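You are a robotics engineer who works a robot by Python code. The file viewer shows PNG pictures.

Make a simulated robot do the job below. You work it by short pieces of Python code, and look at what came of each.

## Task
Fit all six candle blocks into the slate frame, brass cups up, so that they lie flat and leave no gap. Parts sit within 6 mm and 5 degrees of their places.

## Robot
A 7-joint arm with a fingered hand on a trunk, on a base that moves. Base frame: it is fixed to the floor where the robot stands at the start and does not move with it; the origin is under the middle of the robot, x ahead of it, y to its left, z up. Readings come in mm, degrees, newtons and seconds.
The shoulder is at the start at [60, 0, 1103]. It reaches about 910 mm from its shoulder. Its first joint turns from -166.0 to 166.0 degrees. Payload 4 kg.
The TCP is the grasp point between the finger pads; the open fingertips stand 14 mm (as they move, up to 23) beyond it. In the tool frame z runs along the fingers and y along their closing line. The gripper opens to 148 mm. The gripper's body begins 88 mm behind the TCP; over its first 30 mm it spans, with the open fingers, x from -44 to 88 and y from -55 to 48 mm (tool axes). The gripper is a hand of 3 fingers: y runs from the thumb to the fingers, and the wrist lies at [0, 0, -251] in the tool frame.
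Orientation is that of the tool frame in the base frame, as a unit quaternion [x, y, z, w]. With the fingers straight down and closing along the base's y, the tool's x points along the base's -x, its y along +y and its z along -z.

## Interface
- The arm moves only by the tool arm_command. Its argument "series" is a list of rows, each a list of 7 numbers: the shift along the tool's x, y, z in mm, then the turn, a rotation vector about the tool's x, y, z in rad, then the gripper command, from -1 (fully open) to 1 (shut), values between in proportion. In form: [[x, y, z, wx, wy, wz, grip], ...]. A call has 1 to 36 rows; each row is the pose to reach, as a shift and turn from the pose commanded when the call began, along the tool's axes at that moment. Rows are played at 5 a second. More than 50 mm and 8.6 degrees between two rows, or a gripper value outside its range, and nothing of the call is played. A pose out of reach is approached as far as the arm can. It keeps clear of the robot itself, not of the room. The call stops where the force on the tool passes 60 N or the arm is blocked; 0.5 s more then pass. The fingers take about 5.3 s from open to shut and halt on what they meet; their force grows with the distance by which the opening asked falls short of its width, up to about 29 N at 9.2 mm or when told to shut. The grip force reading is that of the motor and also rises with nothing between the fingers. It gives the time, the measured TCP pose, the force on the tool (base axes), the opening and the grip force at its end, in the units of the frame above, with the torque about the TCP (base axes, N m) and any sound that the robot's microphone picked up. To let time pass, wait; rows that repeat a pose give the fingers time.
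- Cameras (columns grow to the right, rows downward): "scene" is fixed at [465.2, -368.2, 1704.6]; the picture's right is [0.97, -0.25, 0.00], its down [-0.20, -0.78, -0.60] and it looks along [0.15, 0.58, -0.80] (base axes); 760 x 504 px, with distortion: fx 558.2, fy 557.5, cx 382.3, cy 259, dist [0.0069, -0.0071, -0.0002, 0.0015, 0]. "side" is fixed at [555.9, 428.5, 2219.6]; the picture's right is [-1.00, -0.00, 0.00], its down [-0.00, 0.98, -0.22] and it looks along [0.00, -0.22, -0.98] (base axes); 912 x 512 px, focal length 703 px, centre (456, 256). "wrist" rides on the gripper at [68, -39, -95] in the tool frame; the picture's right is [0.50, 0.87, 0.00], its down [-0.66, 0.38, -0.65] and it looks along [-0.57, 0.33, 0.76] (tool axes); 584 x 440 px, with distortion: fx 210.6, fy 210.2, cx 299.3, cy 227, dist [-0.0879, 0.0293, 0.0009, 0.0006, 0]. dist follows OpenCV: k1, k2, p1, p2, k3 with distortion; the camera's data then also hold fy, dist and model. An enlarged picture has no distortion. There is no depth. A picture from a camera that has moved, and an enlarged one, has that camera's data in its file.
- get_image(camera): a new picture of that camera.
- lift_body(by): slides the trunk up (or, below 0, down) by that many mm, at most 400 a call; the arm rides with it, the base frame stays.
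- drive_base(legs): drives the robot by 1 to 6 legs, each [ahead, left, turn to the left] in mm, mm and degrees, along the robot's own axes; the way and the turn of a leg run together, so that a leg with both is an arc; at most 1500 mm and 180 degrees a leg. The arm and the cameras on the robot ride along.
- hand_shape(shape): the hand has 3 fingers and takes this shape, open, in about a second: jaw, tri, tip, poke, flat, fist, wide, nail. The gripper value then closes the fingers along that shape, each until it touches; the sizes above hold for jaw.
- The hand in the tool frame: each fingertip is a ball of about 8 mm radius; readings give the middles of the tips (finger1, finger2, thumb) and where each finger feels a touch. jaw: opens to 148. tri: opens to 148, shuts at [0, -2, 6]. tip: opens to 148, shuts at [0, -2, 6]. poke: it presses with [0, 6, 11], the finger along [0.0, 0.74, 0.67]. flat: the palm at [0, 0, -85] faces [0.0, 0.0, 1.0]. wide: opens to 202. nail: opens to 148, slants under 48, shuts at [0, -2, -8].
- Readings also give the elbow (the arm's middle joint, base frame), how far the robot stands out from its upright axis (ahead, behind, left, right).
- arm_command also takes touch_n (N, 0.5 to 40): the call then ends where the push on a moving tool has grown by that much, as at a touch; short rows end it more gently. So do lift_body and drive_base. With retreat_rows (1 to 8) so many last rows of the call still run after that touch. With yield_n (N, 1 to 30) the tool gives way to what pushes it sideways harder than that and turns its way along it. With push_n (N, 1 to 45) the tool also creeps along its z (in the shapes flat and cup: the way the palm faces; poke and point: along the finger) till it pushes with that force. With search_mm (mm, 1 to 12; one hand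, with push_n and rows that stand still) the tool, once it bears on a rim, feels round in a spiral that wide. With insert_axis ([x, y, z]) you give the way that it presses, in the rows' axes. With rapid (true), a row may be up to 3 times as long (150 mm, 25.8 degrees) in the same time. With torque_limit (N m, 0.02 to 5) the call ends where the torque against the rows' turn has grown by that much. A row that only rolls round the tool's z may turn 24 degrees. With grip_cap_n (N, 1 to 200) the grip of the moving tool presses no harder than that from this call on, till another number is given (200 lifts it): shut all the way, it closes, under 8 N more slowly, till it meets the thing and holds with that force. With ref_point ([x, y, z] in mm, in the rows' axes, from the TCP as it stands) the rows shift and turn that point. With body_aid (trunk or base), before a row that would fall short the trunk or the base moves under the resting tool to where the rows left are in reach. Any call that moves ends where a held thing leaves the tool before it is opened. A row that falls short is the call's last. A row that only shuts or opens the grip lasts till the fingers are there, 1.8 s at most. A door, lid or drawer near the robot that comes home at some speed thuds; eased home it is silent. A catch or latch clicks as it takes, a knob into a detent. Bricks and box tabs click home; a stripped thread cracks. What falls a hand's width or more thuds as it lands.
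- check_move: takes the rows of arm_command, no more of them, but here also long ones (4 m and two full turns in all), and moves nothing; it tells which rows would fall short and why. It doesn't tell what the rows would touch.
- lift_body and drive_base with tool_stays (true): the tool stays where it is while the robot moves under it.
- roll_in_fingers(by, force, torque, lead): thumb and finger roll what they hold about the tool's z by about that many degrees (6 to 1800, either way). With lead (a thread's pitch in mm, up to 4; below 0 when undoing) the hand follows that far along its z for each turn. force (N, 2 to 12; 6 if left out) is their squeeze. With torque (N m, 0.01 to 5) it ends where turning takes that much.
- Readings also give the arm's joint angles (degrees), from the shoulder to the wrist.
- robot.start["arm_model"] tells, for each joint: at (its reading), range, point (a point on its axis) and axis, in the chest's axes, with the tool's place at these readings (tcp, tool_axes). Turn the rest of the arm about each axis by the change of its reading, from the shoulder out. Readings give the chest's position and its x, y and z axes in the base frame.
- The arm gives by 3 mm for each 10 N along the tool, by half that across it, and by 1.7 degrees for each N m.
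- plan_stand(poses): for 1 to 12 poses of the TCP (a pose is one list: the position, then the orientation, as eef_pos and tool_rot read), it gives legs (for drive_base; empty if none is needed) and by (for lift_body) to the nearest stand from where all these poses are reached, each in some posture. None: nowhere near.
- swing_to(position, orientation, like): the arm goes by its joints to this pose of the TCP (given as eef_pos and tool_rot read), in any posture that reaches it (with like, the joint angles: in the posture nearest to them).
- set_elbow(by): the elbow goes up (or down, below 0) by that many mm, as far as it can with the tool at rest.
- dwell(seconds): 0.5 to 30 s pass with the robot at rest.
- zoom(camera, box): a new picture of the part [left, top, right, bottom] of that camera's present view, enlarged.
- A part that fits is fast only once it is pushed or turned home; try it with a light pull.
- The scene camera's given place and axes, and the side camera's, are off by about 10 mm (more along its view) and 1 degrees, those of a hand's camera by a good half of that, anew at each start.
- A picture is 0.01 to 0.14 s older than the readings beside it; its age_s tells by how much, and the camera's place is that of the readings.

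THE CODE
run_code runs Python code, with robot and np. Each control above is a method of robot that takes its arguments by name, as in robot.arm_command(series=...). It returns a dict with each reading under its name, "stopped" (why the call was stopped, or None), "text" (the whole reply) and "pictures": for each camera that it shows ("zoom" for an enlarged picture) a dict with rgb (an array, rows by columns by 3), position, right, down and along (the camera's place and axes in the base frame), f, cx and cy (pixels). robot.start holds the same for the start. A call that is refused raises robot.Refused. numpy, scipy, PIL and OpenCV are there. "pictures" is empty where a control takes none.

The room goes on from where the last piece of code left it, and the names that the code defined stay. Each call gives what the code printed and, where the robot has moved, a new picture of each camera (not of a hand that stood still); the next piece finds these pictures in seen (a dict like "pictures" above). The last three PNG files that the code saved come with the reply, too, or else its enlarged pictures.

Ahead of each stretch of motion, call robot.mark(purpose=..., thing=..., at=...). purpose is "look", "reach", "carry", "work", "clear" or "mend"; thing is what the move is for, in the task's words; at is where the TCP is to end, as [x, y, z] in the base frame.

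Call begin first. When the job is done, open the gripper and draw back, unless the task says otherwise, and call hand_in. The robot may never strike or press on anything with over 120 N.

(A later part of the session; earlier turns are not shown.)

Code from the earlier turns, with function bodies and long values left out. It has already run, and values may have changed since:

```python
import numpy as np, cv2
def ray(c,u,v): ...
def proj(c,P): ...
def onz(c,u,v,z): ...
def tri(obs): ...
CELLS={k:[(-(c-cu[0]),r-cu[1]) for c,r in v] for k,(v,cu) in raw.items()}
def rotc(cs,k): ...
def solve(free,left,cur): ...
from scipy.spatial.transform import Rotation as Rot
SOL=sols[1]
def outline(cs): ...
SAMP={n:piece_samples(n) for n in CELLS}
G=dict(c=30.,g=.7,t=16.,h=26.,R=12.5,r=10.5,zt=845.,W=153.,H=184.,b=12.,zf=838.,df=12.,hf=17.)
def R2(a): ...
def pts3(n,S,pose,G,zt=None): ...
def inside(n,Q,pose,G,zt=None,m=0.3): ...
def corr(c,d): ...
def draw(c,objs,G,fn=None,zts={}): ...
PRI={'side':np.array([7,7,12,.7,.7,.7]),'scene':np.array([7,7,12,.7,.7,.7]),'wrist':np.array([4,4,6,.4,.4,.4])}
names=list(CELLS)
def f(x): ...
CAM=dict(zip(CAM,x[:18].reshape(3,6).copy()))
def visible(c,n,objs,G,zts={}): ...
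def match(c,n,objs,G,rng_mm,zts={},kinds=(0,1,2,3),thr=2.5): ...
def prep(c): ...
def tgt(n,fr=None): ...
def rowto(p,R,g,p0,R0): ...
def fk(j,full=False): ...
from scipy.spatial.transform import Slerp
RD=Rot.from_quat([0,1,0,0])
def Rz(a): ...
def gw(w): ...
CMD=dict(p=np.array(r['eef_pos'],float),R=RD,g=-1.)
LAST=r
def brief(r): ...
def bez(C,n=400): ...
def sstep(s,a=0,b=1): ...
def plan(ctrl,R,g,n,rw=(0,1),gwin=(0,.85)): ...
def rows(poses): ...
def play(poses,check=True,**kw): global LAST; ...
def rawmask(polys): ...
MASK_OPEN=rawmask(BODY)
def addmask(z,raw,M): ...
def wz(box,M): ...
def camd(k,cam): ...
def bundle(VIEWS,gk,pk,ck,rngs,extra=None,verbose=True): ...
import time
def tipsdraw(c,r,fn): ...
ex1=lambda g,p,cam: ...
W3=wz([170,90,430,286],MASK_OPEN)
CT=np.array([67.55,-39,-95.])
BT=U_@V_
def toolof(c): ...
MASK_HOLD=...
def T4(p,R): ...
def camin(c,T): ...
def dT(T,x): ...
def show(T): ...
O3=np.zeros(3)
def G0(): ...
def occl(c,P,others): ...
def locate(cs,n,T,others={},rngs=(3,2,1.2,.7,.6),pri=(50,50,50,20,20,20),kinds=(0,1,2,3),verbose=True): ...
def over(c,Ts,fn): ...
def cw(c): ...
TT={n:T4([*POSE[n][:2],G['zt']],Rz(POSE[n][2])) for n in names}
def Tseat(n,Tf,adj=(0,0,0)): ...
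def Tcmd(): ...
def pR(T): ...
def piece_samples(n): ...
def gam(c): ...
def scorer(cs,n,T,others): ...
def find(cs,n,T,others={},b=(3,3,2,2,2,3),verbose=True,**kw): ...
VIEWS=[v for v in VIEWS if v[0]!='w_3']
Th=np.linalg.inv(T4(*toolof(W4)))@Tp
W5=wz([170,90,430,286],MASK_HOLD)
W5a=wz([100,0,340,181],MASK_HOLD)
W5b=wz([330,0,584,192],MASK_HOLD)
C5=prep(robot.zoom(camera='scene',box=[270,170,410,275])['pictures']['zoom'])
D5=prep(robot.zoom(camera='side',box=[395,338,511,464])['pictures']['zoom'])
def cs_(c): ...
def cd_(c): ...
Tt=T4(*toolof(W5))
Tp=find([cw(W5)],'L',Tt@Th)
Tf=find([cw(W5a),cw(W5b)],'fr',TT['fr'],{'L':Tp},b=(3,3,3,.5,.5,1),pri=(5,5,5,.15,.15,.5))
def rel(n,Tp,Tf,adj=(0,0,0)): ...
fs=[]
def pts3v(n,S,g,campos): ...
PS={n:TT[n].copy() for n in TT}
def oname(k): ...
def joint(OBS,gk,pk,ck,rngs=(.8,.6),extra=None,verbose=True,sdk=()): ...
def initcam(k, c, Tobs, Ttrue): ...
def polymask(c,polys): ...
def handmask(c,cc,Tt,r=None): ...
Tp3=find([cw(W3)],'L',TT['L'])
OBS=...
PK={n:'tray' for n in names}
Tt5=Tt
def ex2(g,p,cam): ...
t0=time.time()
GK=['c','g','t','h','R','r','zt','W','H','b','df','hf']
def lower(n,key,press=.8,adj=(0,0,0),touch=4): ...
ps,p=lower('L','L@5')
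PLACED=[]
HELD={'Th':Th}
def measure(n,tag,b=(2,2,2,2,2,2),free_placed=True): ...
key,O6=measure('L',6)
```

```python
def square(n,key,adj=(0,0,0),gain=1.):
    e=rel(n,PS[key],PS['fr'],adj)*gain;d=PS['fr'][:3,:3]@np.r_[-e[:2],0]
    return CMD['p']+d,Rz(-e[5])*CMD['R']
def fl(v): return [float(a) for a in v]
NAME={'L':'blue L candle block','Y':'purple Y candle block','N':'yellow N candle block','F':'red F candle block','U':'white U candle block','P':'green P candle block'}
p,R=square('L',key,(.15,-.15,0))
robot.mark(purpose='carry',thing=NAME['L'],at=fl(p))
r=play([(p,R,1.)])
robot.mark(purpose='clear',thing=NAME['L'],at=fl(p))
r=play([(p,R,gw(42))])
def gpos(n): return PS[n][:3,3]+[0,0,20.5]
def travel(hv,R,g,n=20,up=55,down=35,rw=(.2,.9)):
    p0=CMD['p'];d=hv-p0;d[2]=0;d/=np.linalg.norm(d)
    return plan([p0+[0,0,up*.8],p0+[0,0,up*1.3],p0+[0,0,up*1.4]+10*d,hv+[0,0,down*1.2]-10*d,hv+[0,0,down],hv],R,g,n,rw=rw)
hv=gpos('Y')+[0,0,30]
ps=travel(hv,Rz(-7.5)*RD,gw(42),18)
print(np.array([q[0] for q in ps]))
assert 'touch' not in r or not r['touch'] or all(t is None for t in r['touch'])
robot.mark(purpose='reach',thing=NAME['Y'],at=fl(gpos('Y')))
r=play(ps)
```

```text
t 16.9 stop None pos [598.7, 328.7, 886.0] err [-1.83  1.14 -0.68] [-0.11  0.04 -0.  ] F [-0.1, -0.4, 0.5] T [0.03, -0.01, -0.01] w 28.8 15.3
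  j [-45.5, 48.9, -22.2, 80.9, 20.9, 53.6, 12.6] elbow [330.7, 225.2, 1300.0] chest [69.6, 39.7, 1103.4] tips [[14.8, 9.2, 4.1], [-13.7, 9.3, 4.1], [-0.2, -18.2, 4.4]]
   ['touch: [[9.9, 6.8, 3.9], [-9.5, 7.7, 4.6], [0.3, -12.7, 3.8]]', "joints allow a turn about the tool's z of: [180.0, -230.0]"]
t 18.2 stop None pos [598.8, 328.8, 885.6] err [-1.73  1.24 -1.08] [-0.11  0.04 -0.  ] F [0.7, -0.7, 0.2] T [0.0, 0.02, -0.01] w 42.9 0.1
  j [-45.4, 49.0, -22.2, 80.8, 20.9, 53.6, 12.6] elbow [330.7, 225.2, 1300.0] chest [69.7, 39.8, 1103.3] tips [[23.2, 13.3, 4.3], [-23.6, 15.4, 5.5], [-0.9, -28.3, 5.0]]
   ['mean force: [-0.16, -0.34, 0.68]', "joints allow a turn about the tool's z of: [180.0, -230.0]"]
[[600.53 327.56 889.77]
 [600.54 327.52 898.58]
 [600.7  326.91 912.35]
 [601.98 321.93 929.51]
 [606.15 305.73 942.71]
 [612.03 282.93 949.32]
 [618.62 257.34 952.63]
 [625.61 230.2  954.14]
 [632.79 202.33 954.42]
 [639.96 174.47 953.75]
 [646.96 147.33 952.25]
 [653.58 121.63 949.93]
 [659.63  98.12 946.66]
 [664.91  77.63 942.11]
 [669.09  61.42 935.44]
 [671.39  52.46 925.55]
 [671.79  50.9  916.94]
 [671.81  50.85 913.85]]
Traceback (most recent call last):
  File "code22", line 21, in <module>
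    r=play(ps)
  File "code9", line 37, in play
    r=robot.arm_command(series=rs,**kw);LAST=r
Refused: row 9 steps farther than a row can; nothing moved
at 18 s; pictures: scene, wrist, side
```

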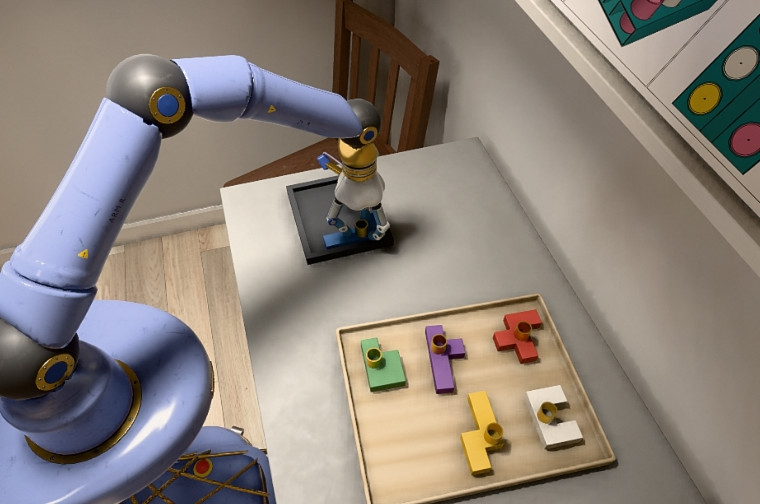

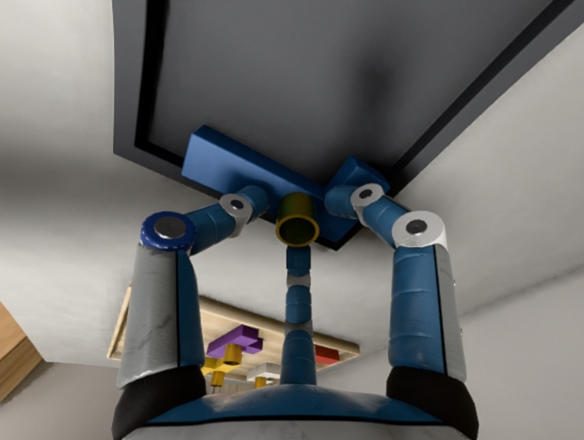

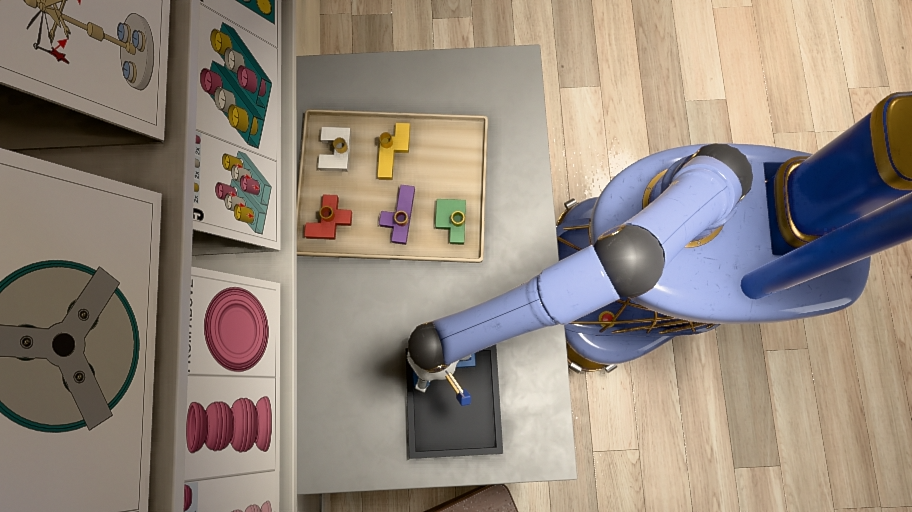

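```python
PS['L@p']=PS[key].copy();PLACED=['L@p']
def okstep(ps,mm=42,deg=8.2):
    q=[(CMD['p'],CMD['R'],0)]+ps
    return all(np.linalg.norm(a[0]-b[0])<mm and np.degrees((a[1].inv()*b[1]).magnitude())<deg for a,b in zip(q,q[1:]))
def travel(pe,R,g,ztop,n=16,rw=(.17,.87)):
    p0=CMD['p'];d=pe-p0;d[2]=0;d/=np.linalg.norm(d)
    at=lambda p,f:np.r_[p[:2],p[2]+f*(ztop-p[2])]
    while n<=36:
        ps=plan([at(p0,.7),at(p0,1.05),at(p0,1.1)+5*d,at(pe,1.1)-5*d,at(pe,1.05),at(pe,.7),pe],R,g,n,rw=rw)
        if okstep(ps): return ps
        n+=1
    raise RuntimeError('too long')
def look_pick(n):
    W=wz([165,95,435,298],MASK_OPEN);Tt=T4(*toolof(W));Tp=find([cw(W)],n,PS[n],b=(3,3,2,.5,.5,1))
    h=np.linalg.inv(Tt)@Tp@[0,0,16.5,1];print('cup in tool',h[:3]);over(cw(W),{n:Tp},'a.png')
    return h[:3]-[0,-.4,4],Tp
def survey():
    C=prep(robot.zoom(camera='scene',box=[270,165,410,270])['pictures']['zoom']);D=prep(robot.zoom(camera='side',box=[395,338,511,464])['pictures']['zoom'])
    Tt=Tcmd();handmask(C,cs_(C),Tt,LAST);handmask(D,cd_(D),Tt,LAST)
    al=PLACED+['fr'];O=[]
    for q in al: O+=[('scene',C,q,al,1),('side',D,q,al,1)]
    pk={'fr':'flat'};pk.update({q:'seat' for q in PLACED});z=PS['fr'][2,3]
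    joint(O,[],pk,[],rngs=(1.2,.7,.6),extra=lambda g,p,cam:np.array([(p['fr'][2,3]-z)/.1]))
    for q in PLACED: print('REL',q,rel(oname(q),PS[q],PS['fr']))
    over(cd_(D),{oname(q):PS[q] for q in al},'c.png');return C,D
ps=travel(gpos('Y'),Rz(-7.5)*RD,gw(42),950)
print(np.array([q[0] for q in ps]))
robot.mark(purpose='reach',thing=NAME['Y'],at=fl(gpos('Y')))
r=play(ps)
dh,Tp=look_pick('Y');survey();
```

```text
[[600.53 327.56 889.12]
 [600.54 327.54 896.1 ]
 [600.61 327.27 907.14]
 [601.26 324.72 921.48]
 [604.09 313.75 934.73]
 [608.79 295.5  942.28]
 [614.3  274.09 946.58]
 [620.31 250.78 949.19]
 [626.63 226.22 950.71]
 [633.15 200.93 951.4 ]
 [639.73 175.39 951.35]
 [646.24 150.11 950.55]
 [652.56 125.55 948.87]
 [658.56 102.27 946.03]
 [664.05  80.95 941.31]
 [668.66  63.08 932.89]
 [671.2   53.21 918.74]
 [671.74  51.09 904.31]
 [671.8   50.86 893.26]
 [671.81  50.85 886.28]
 [671.81  50.85 883.85]]
t 22.8 stop None pos [671.8, 51.1, 881.9] err [-0.01  0.25 -1.95] [ 0.23 -0.01 -0.18] F [0.2, -0.3, 0.6] T [-0.02, -0.02, 0.0] w 42.9 0.0
  j [-5.4, 46.4, -6.7, 83.0, 6.5, 51.0, -85.6] elbow [401.6, 63.6, 1308.9] chest [69.7, 39.7, 1103.0] tips [[24.8, 14.5, 6.2], [-24.7, 15.4, 4.8], [-0.9, -28.3, 5.0]]
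   ["joints allow a turn about the tool's z of: [290.0, -120.0]"]
  coarse [ 1.39  0.41  0.88 -0.09  0.    0.13] 2.755
Y [673.21  51.24 864.24  -7.46  -0.12  -0.02] n 122 med 0.2 in 1.0 sd [0.08 0.04 0.11 0.1  0.09 0.09]
cup in tool [-1.13 -0.    3.55]
[('side', 'L@p', 117, 0.31), ('scene', 'fr', 24, 0.16), ('side', 'fr', 195, 0.17)]
fr [565.67 400.26 858.17   3.46  -0.     0.  ] sd [0.07 0.07 0.09 0.01 0.01 0.05]
L@p [599.8  327.69 865.76 -85.83  -0.     0.  ] sd [0.1  0.1  0.31 0.01 0.01 0.19]
{}
REL L@p [-0.24  0.34 -0.01  0.   -0.    0.71]
at 23 s; pictures: scene, wrist, side, a.png, c.png
```

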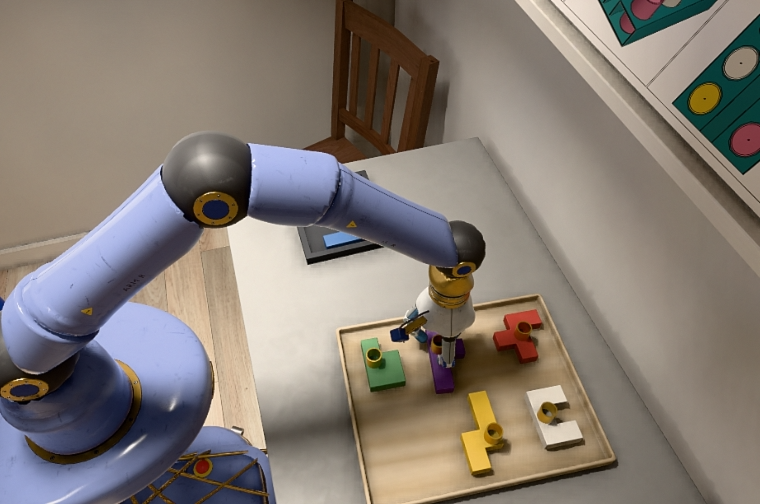

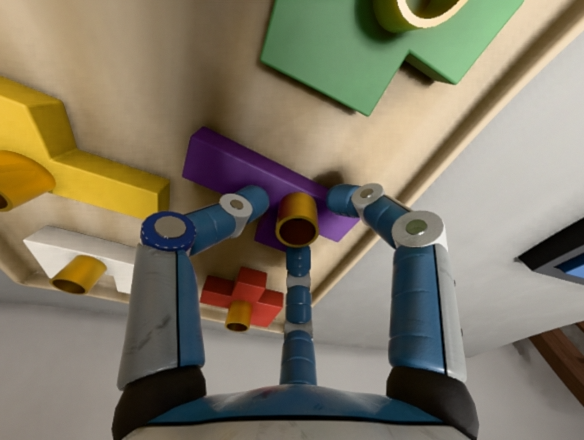

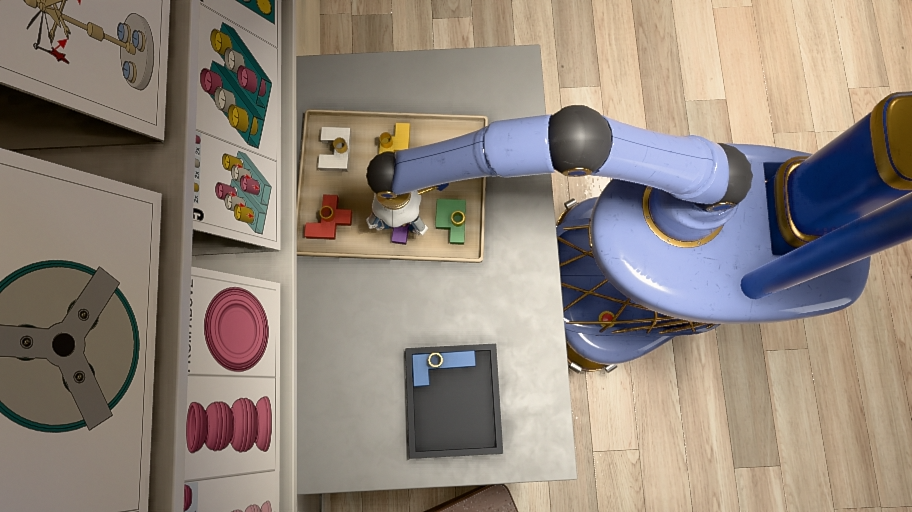

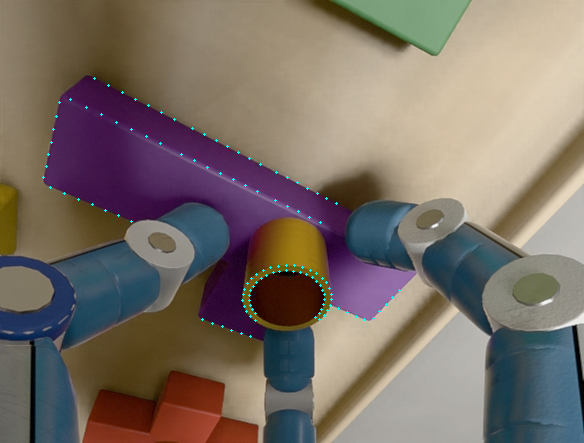

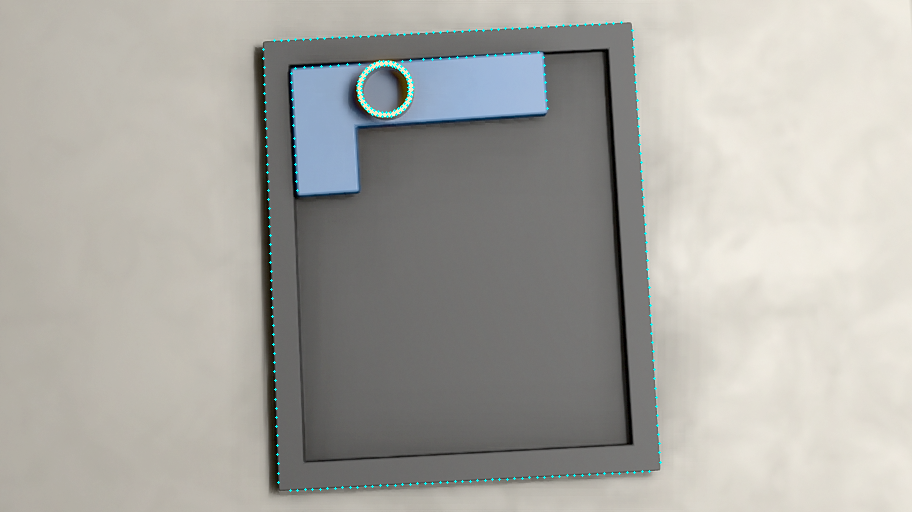

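```python
from scipy.optimize import minimize
OWN={}
for n,(k,o) in SOL.items():
    for x,y in rotc(CELLS[n],k): OWN[x+o[0],y+o[1]]=n
def gaps(E):
    out=[]
    def disp(n,q):
        if n is None: return np.zeros(2)
        e=E[n];v=(q-SOL[n][1])*30;return np.array(e[:2])+np.radians(e[2])*np.array([-v[1],v[0]])
    for (x,y),n in OWN.items():
        for d in [(1,0),(-1,0),(0,1),(0,-1)]:
            m=OWN.get((x+d[0],y+d[1]));d=np.array(d)
            if m==n or n not in E or (m is not None and (m not in E or m<n)): continue
            for s in(-.5,.5):
                q=np.array([x,y])+d*.5+s*d[::-1];out.append((n,m,1.4+(disp(m,q)-disp(n,q))@d))
    return out
def placedE(): return {oname(q):rel(oname(q),PS[q],PS['fr'])[[0,1,5]] for q in PLACED}
def bestadj(n):
    E0=placedE();rest=[m for m in names if m not in E0]
    f=lambda x:np.log(sum(np.exp(-g/.35) for a,b,g in gaps({**E0,**dict(zip(rest,x.reshape(-1,3)))}) if a in rest or b in rest))
    x=minimize(f,np.zeros(3*len(rest))).x.reshape(-1,3);a=x[rest.index(n)]
    print('adj',a,'least gap',round(min(g for i,j,g in gaps({**E0,n:a}) if n in(i,j)),2));return a
def grip(n,dh,cap=15):
    p=CMD['p']+CMD['R'].apply(dh)*[1,1,0];R=CMD['R']
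    robot.mark(purpose='reach',thing=NAME[n],at=fl(p))
    r=play([(p,R,gw(37)),(p,R,gw(32)),(p,R,1.)],grip_cap_n=cap)
    W=wz([165,95,435,298],MASK_HOLD);Tt=T4(*toolof(W));Tq=find([cw(W)],n,Tp,b=(3,3,2,3,3,4));HELD['Th']=np.linalg.inv(Tt)@Tq
    print('cup in tool',(HELD['Th']@[0,0,16.5,1])[:3]);over(cw(W),{n:Tq},'a.png');return r
def carry(n,hover,ztop=962,nrows=18):
    HELD['adj']=bestadj(n)
    p,R=pR(Tseat(n,PS['fr'],HELD['adj'])@np.linalg.inv(HELD['Th']));print(p,(R*RD.inv()).as_euler('zyx',degrees=True))
    ps=travel(p+[0,0,hover],R,1.,ztop,nrows)
    robot.mark(purpose='carry',thing=NAME[n],at=fl(p));return play(ps)
r=grip('Y',dh)
assert r['gripper_force']>10 and 24<r['width']<33
r=carry('Y',26)
key,O7=measure('Y',7)
```

```text
t 24.3 stop None pos [672.8, 50.9, 883.0] err [-0.18 -0.2  -0.85] [ 0.23 -0.01 -0.18] F [-0.6, 0.2, 0.3] T [0.01, 0.01, 0.01] w 30.0 14.9
  j [-5.4, 46.6, -6.7, 82.7, 6.5, 51.1, -85.6] elbow [398.6, 62.2, 1308.5] chest [69.8, 39.7, 1103.0] tips [[14.4, 8.0, 3.0], [-16.6, 8.8, 2.8], [0.5, -18.3, 3.6]]
   ['mean force: [0.24, 0.0, -0.38]', 'touch: [[8.5, 6.8, 2.6], [-11.2, 7.4, 3.2], [-0.9, -13.7, 4.2]]', "joints allow a turn about the tool's z of: [290.0, -120.0]"]
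  coarse [ 1.63 -0.37 -0.57  0.63  0.86 -0.74] 2.77
Y [674.86  50.87 863.63  -8.22   0.44   0.82] n 133 med 0.18 in 1.0 sd [0.09 0.04 0.11 0.11 0.09 0.1 ]
cup in tool [-2.45 -0.08  2.56]
adj [-0.09 -0.01 -0.02] least gap 1.07
[504.24 381.61 884.8 ] [ 3.91 -0.85 -0.07]
t 28.3 stop None pos [504.1, 381.9, 910.1] err [-0.14  0.29 -0.7 ] [ 0.22  0.05 -0.12] F [0.0, 0.4, -1.2] T [0.03, 0.01, 0.02] w 29.6 15.1
  j [-44.5, 38.1, -2.6, 92.8, 1.5, 48.5, -52.3] elbow [300.1, 203.6, 1345.9] chest [70.4, 39.6, 1102.6] tips [[14.4, 8.0, 3.0], [-16.6, 8.8, 2.8], [0.5, -18.3, 3.6]]
   ['touch: [[9.0, 6.0, 3.1], [-10.9, 6.9, 2.6], [-1.5, -12.5, 4.3]]', "joints allow a turn about the tool's z of: [260.0, -160.0]"]
  coarse [-0.17  0.04  0.13  0.28  0.04  0.26] 2.672
Y [506.69 381.18 891.6    3.46   0.48  -0.03] n 134 med 0.22 in 0.96 sd [0.09 0.04 0.11 0.11 0.1  0.11]
  coarse [ 1.29 -0.16 -0.16  0.24 -0.26  0.  ] 2.975
fr [567.   400.1  857.9    3.5    0.32  -0.23] n 459 med 0.12 in 0.98 sd [0.06 0.08 0.11 0.09 0.06 0.04]
wrist rel [-1.35 -0.05 26.45  0.17  0.18 -0.04]
[('w_7', 'Y@7', 134, 0.2), ('scene', 'Y@7', 52, 0.33), ('side', 'Y@7', 6, 0.57), ('w_7', 'L@p', 6, 0.17), ('w_7', 'L@p', 17, 0.12), ('scene', 'L@p', 133, 0.17), ('side', 'L@p', 114, 0.31), ('w_7', 'fr', 87, 0.2), ('w_7', 'fr', 83, 0.3), ('w_7', 'fr', 283, 0.16), ('scene', 'fr', 298, 0.14), ('side', 'fr', 162, 0.24)]
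Y@7 [505.73 381.04 891.65   3.59   0.47   0.15] sd [0.17 0.17 0.25 0.2  0.23 0.19]
fr [565.74 400.27 858.26   3.46  -0.     0.  ] sd [0.09 0.1  0.14 0.01 0.01 0.06]
L@p [599.75 327.79 866.02 -85.68   0.     0.  ] sd [0.12 0.13 0.18 0.01 0.01 0.19]
{'w_7': array([ 0.25, -0.47, -0.53,  0.05,  0.06, -0.02])}
REL L@p [-0.35  0.44  0.16  0.   -0.    0.86]
REL Y@7 [-1.19 -0.61 25.79  0.47  0.12  0.13]
at 28 s; pictures: scene, wrist, side, a.png, b.png, c.png
```

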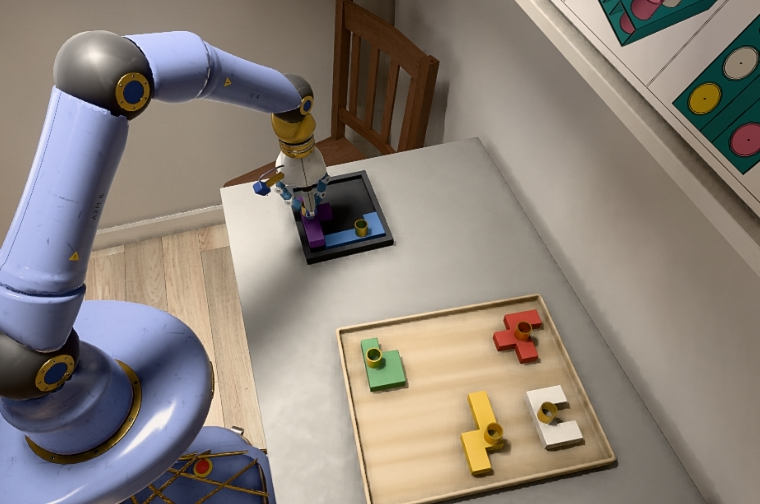

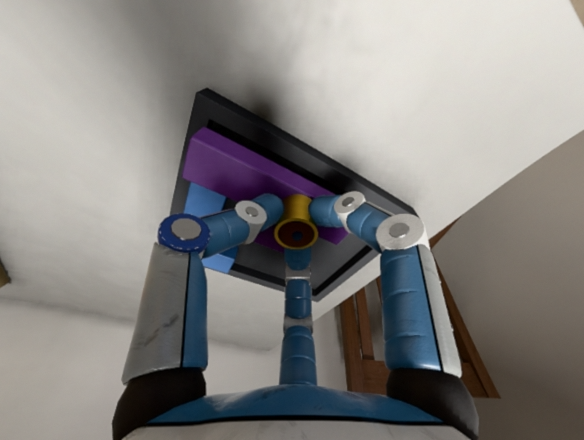

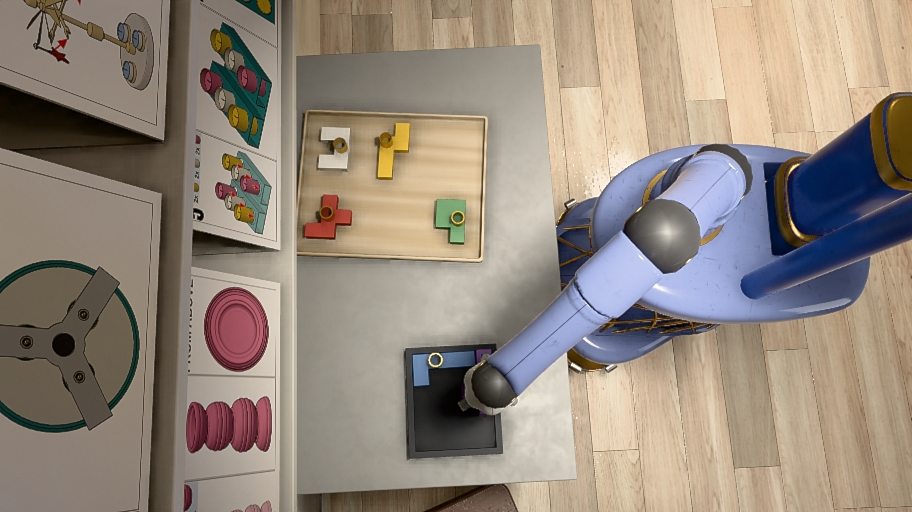

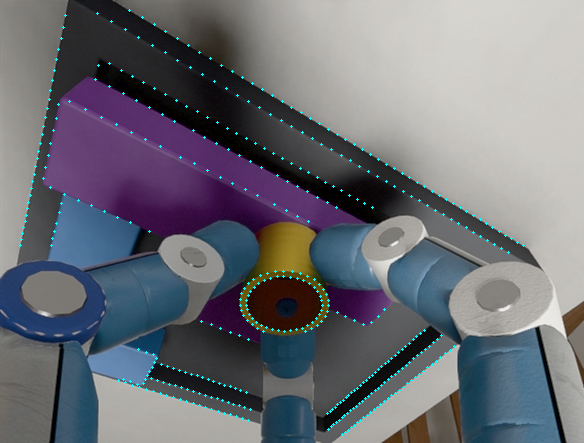

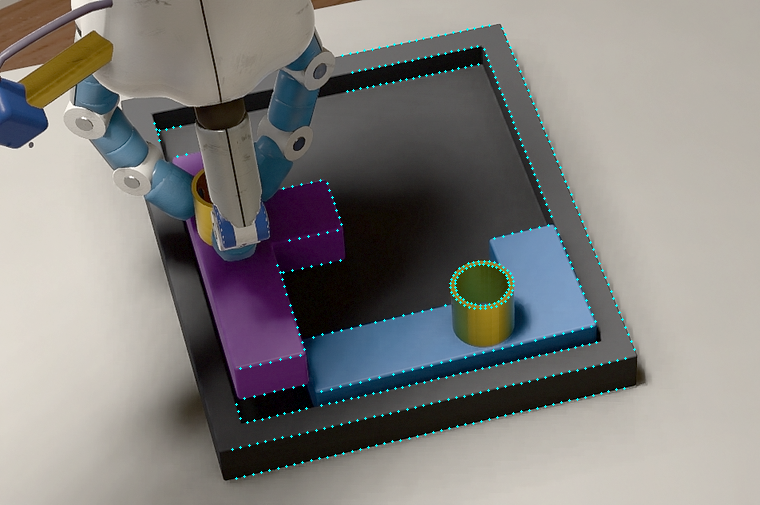

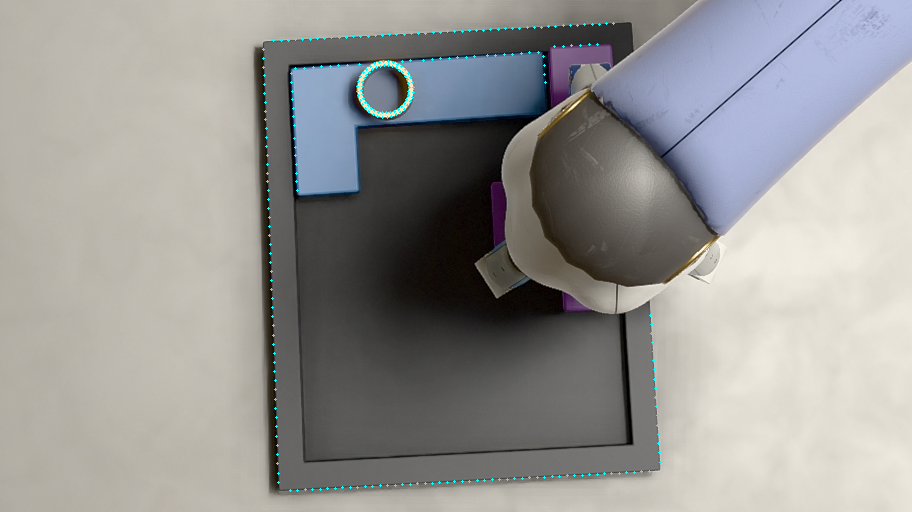

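```python
ps,p=lower('Y',key,adj=HELD['adj'])
robot.mark(purpose='carry',thing=NAME['Y'],at=fl(p))
r=play(ps,touch_n=4)
key,O8=measure('Y',8)
```

```text
goal [505.26 382.44 884.2 ] from [504.24 381.61 910.8 ]
t 30.6 stop None pos [505.5, 382.1, 884.5] err [ 0.24 -0.34  0.3 ] [ 0.01 -0.18 -0.09] F [0.3, -0.3, 1.0] T [0.01, 0.0, 0.0] w 29.6 14.8
  j [-44.9, 40.9, -2.7, 92.9, 0.9, 45.7, -51.5] elbow [308.8, 212.3, 1332.7] chest [70.3, 39.4, 1102.7] tips [[14.4, 8.0, 3.0], [-16.6, 8.8, 2.8], [0.5, -18.3, 3.6]]
   ['touch: [[8.6, 5.9, 2.7], [-11.6, 7.3, 3.5], [-1.0, -13.3, 4.5]]', "joints allow a turn about the tool's z of: [260.0, -160.0]"]
  coarse [-0.17 -0.02  0.39  0.21  0.23 -0.06] 2.381
Y [508.16 381.89 866.49   3.39  -0.09  -0.08] n 122 med 0.24 in 0.93 sd [0.1  0.04 0.12 0.11 0.1  0.11]
  coarse [ 1.86  0.22 -0.23  0.01  0.01 -0.01] 2.985
fr [567.62 400.44 858.02   3.46   0.07  -0.07] n 338 med 0.13 in 0.99 sd [0.07 0.1  0.11 0.1  0.06 0.04]
wrist rel [-0.59  0.04  0.97 -0.16  0.   -0.07]
[('w_8', 'Y@8', 113, 0.23), ('scene', 'Y@8', 42, 0.35), ('side', 'Y@8', 7, 0.11), ('w_8', 'L@p', 14, 0.34), ('w_8', 'L@p', 30, 0.13), ('scene', 'L@p', 134, 0.15), ('side', 'L@p', 115, 0.31), ('w_8', 'fr', 81, 0.18), ('w_8', 'fr', 50, 0.31), ('w_8', 'fr', 248, 0.2), ('scene', 'fr', 294, 0.14), ('side', 'fr', 162, 0.23)]
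Y@8 [506.67 381.54 866.48   3.36  -0.14  -0.22] sd [0.19 0.17 0.25 0.23 0.24 0.23]
fr [565.75 400.26 858.26   3.48  -0.     0.  ] sd [0.09 0.09 0.14 0.01 0.01 0.06]
L@p [599.76 327.8  866.07 -85.64   0.     0.  ] sd [0.11 0.13 0.17 0.01 0.01 0.17]
{'w_8': array([ 0.48, -1.09, -1.12,  0.01,  0.06,  0.05])}
REL L@p [-0.37  0.44  0.21  0.   -0.    0.89]
REL Y@8 [-0.23 -0.14  0.62 -0.15 -0.21 -0.11]
at 31 s; pictures: scene, wrist, side, a.png, b.png, c.png
```

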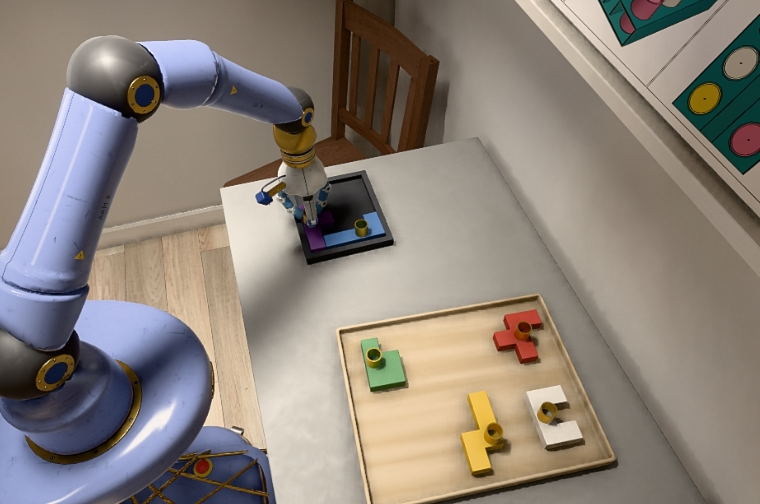

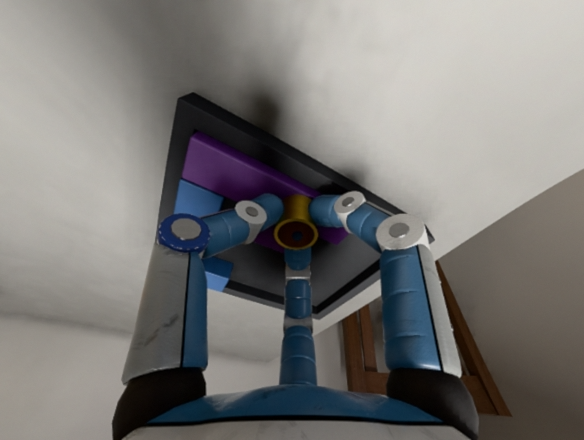

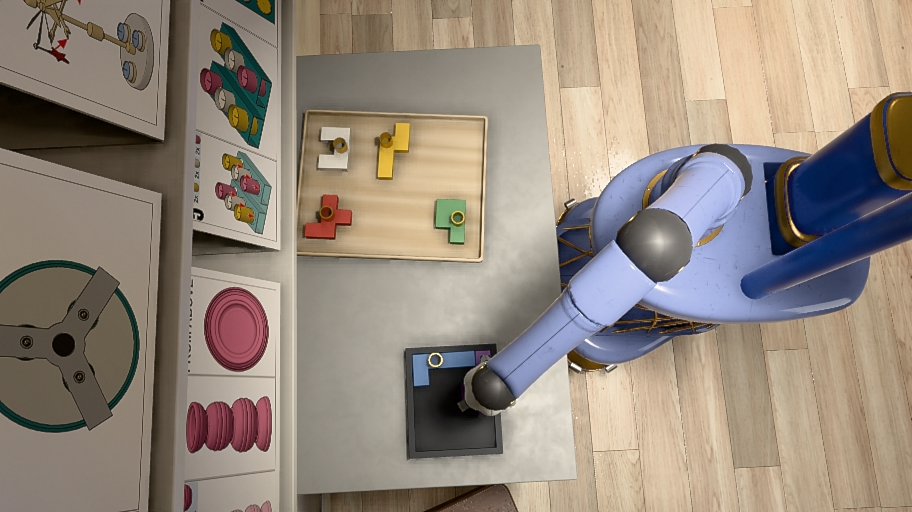

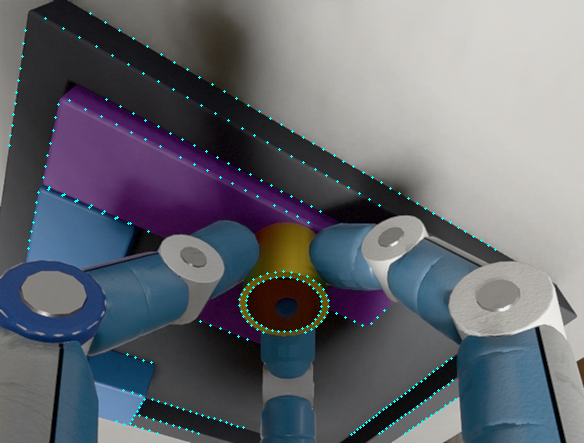

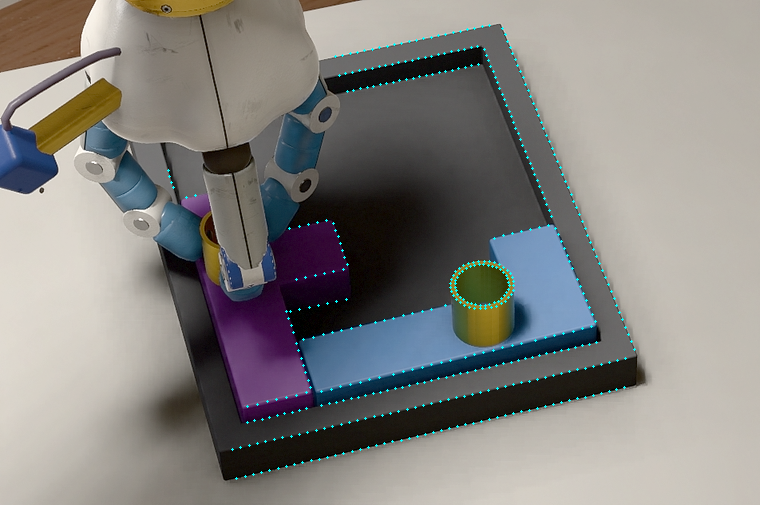

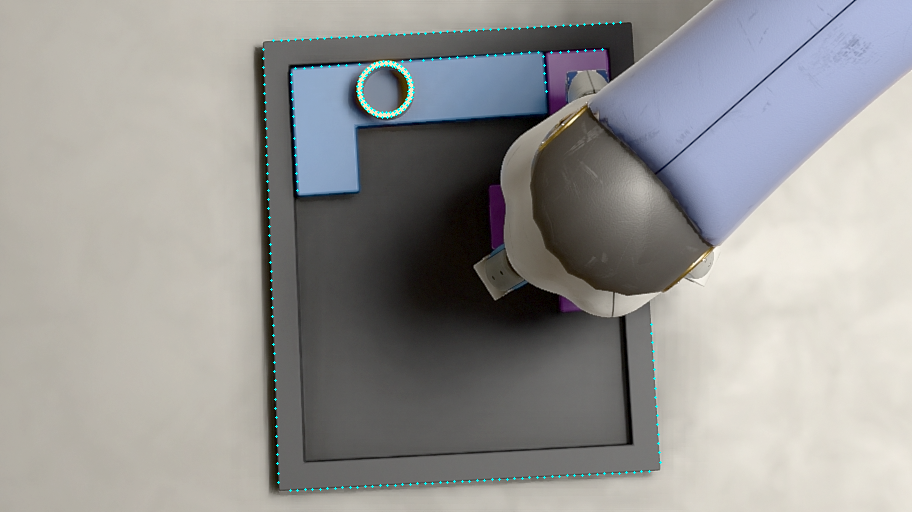

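```python
def release(n,key,w=42):
    robot.mark(purpose='clear',thing=NAME[n],at=fl(CMD['p']))
    r=play([(CMD['p'],CMD['R'],gw(w))])
    PS[n+'@p']=PS[key].copy();PLACED.append(n+'@p')
    assert r['width']>35 and r['gripper_force']<3
def reach(n,R,off=(0,0,0),ztop=950):
    p=gpos(n)+off;ps=travel(p,R,gw(42),ztop)
    robot.mark(purpose='reach',thing=NAME[n],at=fl(p));return play(ps)
release('Y',key)
r=reach('N',Rz(-62)*RD,(.5,0,.5))
dh,Tp=look_pick('N');survey();
```

```text
t 31.7 stop None pos [505.5, 382.3, 884.1] err [ 0.24 -0.14 -0.1 ] [ 0.01 -0.18 -0.09] F [0.3, 0.3, -0.1] T [0.01, -0.03, 0.03] w 41.3 0.1
  j [-44.9, 41.0, -2.7, 92.9, 0.9, 45.7, -51.5] elbow [308.8, 212.3, 1332.7] chest [70.4, 39.6, 1102.6] tips [[23.8, 13.3, 5.3], [-24.0, 13.6, 5.6], [-0.4, -26.4, 5.1]]
   ['mean force: [0.04, -0.24, 0.82]', "joints allow a turn about the tool's z of: [260.0, -160.0]"]
t 36.5 stop None pos [707.6, -114.0, 883.8] err [ 0.14 -0.28 -0.55] [ 0.1  -0.06 -0.1 ] F [-0.4, 1.3, 0.1] T [-0.01, 0.0, 0.02] w 43.0 0.0
  j [5.1, 57.1, -19.3, 63.9, 18.5, 61.7, -52.8] elbow [430.6, -0.6, 1254.9] chest [69.9, 39.5, 1104.2] tips [[24.9, 14.9, 4.8], [-25.8, 14.9, 5.9], [-0.3, -29.2, 5.7]]
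   ["joints allow a turn about the tool's z of: [240.0, -150.0]"]
  coarse [-0.17 -1.85  0.16 -0.28 -0.37 -0.17] 2.261
N [ 706.88 -115.61  863.44   -1.91   -0.35   -0.48] n 109 med 0.18 in 0.99 sd [0.1  0.04 0.14 0.14 0.17 0.11]
cup in tool [-0.76 -1.47  4.32]
[('scene', 'L@p', 95, 0.12), ('side', 'L@p', 117, 0.29), ('scene', 'Y@p', 40, 0.2), ('side', 'Y@p', 125, 0.27), ('scene', 'fr', 248, 0.13), ('side', 'fr', 196, 0.2)]
fr [565.73 400.19 858.23   3.49  -0.    -0.  ] sd [0.05 0.06 0.07 0.01 0.01 0.04]
L@p [599.76 327.79 866.06 -85.7    0.     0.  ] sd [0.07 0.09 0.14 0.01 0.01 0.18]
Y@p [506.65 381.57 866.04   3.67   0.     0.  ] sd [0.08 0.1  0.17 0.01 0.01 0.18]
{}
REL L@p [-0.36  0.49  0.23  0.    0.    0.82]
REL Y@p [-0.24 -0.03  0.21  0.    0.    0.18]
at 37 s; pictures: scene, wrist, side, a.png, c.png
```

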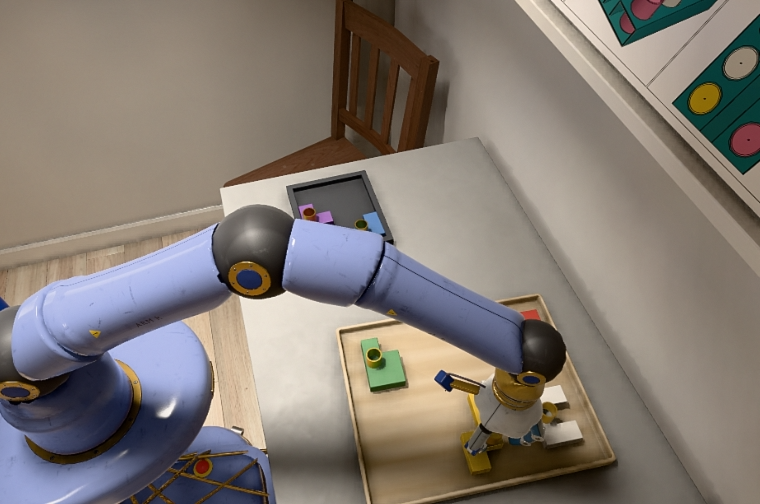

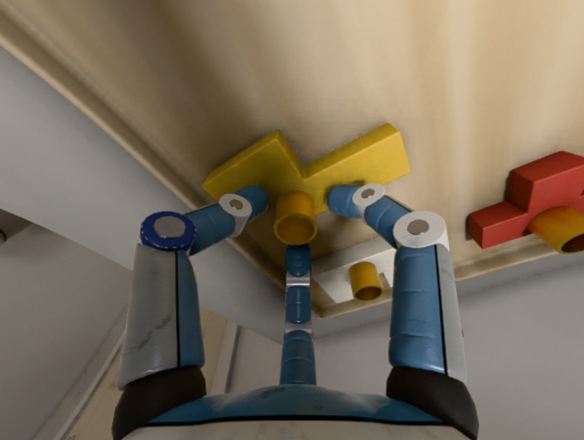

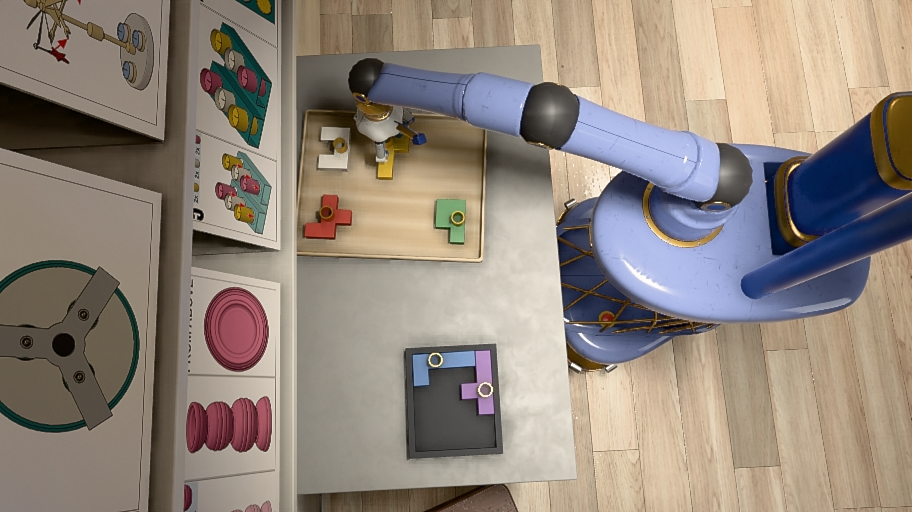

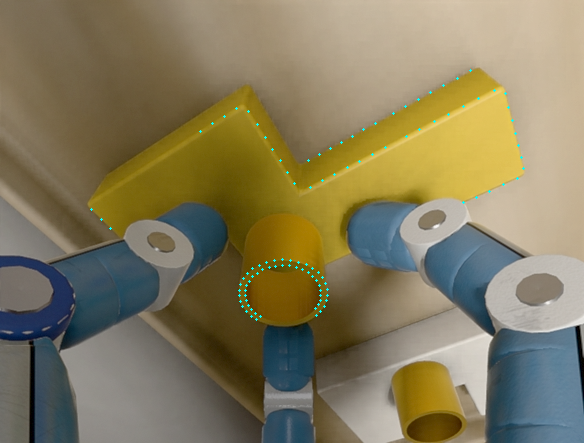

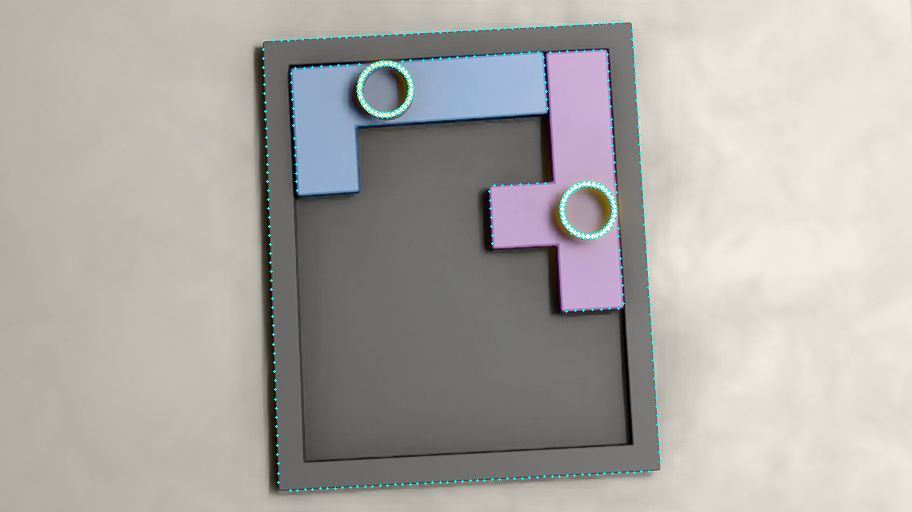

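```python
def clearance(n,ps):
    # least distance from the carried block's outline to the other blocks and cups along the path
    S=SAMP[n][SAMP[n][:,0]==1];P=pts3(n,S,O3,G0())[0];P=np.r_[P,[[x*30,y*30,-G['t']] for x,y in CELLS[n]]]
    q=[(CMD['p'],CMD['R'],0)]+ps;best=(1e9,)
    oth={m:(PS[m+'@p'] if m+'@p' in PLACED else PS[m]) for m in names if m!=n}
    for i,(a,b) in enumerate(zip(q,q[1:])):
        sl=Slerp([0,1],Rot.concatenate([a[1],b[1]]))
        for t in np.linspace(0,1,6):
            T=T4(a[0]+(b[0]-a[0])*t,sl(t))@HELD['Th'];Q=P@T[:3,:3].T+T[:3,3]
            for m,To in oth.items():
                v=(Q-To[:3,3])@To[:3,:3]
                d=np.hypot(np.clip(np.hypot(v[:,0],v[:,1])-G['R'],0,None),np.clip(v[:,2]-G['h'],0,None)).min();best=min(best,(round(d,1),m,'cup',i))
                for x,y in CELLS[m]:
                    d=np.linalg.norm(np.clip(np.c_[abs(v[:,0]-30*x)-15,abs(v[:,1]-30*y)-15,v[:,2]],0,None),axis=1).min();best=min(best,(round(d,1),m,'block',i))
    return best
def carry(n,hover,ztop=962,nrows=18,off=(0,0),need=3.5):
    HELD['adj']=bestadj(n)
    p,R=pR(Tseat(n,PS['fr'],HELD['adj'])@np.linalg.inv(HELD['Th']));print(p,(R*RD.inv()).as_euler('zyx',degrees=True))
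    while True:
        ps=travel(p+[*off,hover],R,1.,ztop,nrows);cl=clearance(n,ps);print('ztop',ztop,cl)
        if cl[0]>=need: break
        ztop+=6;assert ztop<1000
    robot.mark(purpose='carry',thing=NAME[n],at=fl(p));return play(ps)
r=grip('N',dh-[-.8,0,0])
assert r['gripper_force']>10 and 24<r['width']<33
r=carry('N',26,ztop=968,off=(0,2.5))
key,O9=measure('N',9)
```

```text
t 38.2 stop None pos [707.5, -115.2, 883.6] err [ 1.01 -1.01 -0.75] [-0.02 -0.26 -0.1 ] F [-0.2, 0.6, 0.6] T [0.0, 0.03, -0.03] w 30.3 14.6
  j [5.1, 56.9, -19.3, 64.3, 18.5, 61.5, -52.9] elbow [428.2, 2.0, 1255.3] chest [69.9, 39.5, 1104.2] tips [[14.7, 8.8, 2.6], [-13.1, 9.3, 2.7], [0.4, -19.2, 3.3]]
   ['mean force: [-0.12, -0.03, -0.25]', 'touch: [[10.7, 4.5, 2.7], [-9.1, 5.0, 2.7], [-0.2, -14.6, 4.2]]', "joints allow a turn about the tool's z of: [240.0, -150.0]"]
  coarse [-1.75  0.12  0.34  0.16 -0.56  1.82] 2.359
N [ 705.27 -115.51  863.73    0.06   -0.22   -1.3 ] n 120 med 0.13 in 0.99 sd [0.1  0.04 0.12 0.13 0.16 0.12]
cup in tool [-0.84 -1.71  3.62]
adj [-0.33  0.52 -0.09] least gap 0.75
[627.12 390.99 885.94] [-58.73   1.2    0.26]
ztop 968 (np.float64(4.5), 'L', 'cup', 19)
t 42.9 stop None pos [626.1, 393.8, 909.9] err [-1.02  0.31 -2.04] [-0.13  0.43 -0.1 ] F [0.2, 0.2, -0.7] T [0.04, -0.01, 0.01] w 28.3 15.0
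  j [-42.3, 58.2, -15.9, 55.4, 15.5, 69.3, -3.3] elbow [361.8, 238.3, 1249.0] chest [69.8, 40.4, 1102.1] tips [[14.8, 7.2, 3.0], [-12.8, 8.6, 2.8], [0.4, -19.2, 3.3]]
   ['touch: [[10.5, 4.0, 3.6], [-9.1, 4.3, 3.4], [0.2, -14.1, 4.1]]', "joints allow a turn about the tool's z of: [190.0, -190.0]"]
  coarse [-0.34  0.02 -0.52  0.77 -1.1   0.52] 2.719
N [624.82 392.56 890.5    3.79   0.61  -0.93] n 118 med 0.17 in 0.99 sd [0.1  0.04 0.12 0.13 0.16 0.11]
  coarse [ 0.1  -0.78  0.12  0.27 -0.04 -0.07] 3.267
fr [565.87 399.43 858.35   3.42   0.26   0.04] n 178 med 0.12 in 1.0 sd [0.09 0.1  0.06 0.09 0.08 0.03]
wrist rel [-1.45  4.73 24.63  0.29 -0.99  0.37]
[('w_9', 'N@9', 118, 0.22), ('scene', 'N@9', 59, 0.39), ('side', 'N@9', 8, 0.08), ('w_9', 'L@p', 68, 0.3), ('w_9', 'L@p', 58, 0.28), ('scene', 'L@p', 133, 0.15), ('w_9', 'Y@p', 88, 0.16), ('w_9', 'Y@p', 3, 0.38), ('scene', 'Y@p', 130, 0.21), ('side', 'Y@p', 86, 0.32), ('w_9', 'fr', 44, 0.18), ('w_9', 'fr', 86, 0.21), ('w_9', 'fr', 49, 0.21), ('scene', 'fr', 295, 0.16), ('side', 'fr', 106, 0.15)]
N@9 [624.69 393.18 890.26   4.     0.84  -0.84] sd [0.17 0.16 0.21 0.21 0.32 0.22]
fr [565.74 400.27 858.19   3.46   0.    -0.  ] sd [0.09 0.11 0.14 0.01 0.01 0.06]
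L@p [599.79 327.75 866.14 -85.64  -0.     0.  ] sd [0.11 0.17 0.17 0.01 0.01 0.2 ]
Y@p [506.66 381.51 866.08   3.51  -0.     0.  ] sd [0.09 0.13 0.17 0.01 0.01 0.13]
{'w_9': array([ 0.32, -0.4 , -0.23,  0.03,  0.04, -0.03])}
REL L@p [-0.32  0.38  0.34  0.    0.    0.9 ]
REL Y@p [-0.24 -0.2   0.29 -0.    0.    0.05]
REL N@9 [-1.45  4.32 24.47  0.78 -0.9   0.53]
at 43 s; pictures: scene, wrist, side, a.png, b.png, c.png
```

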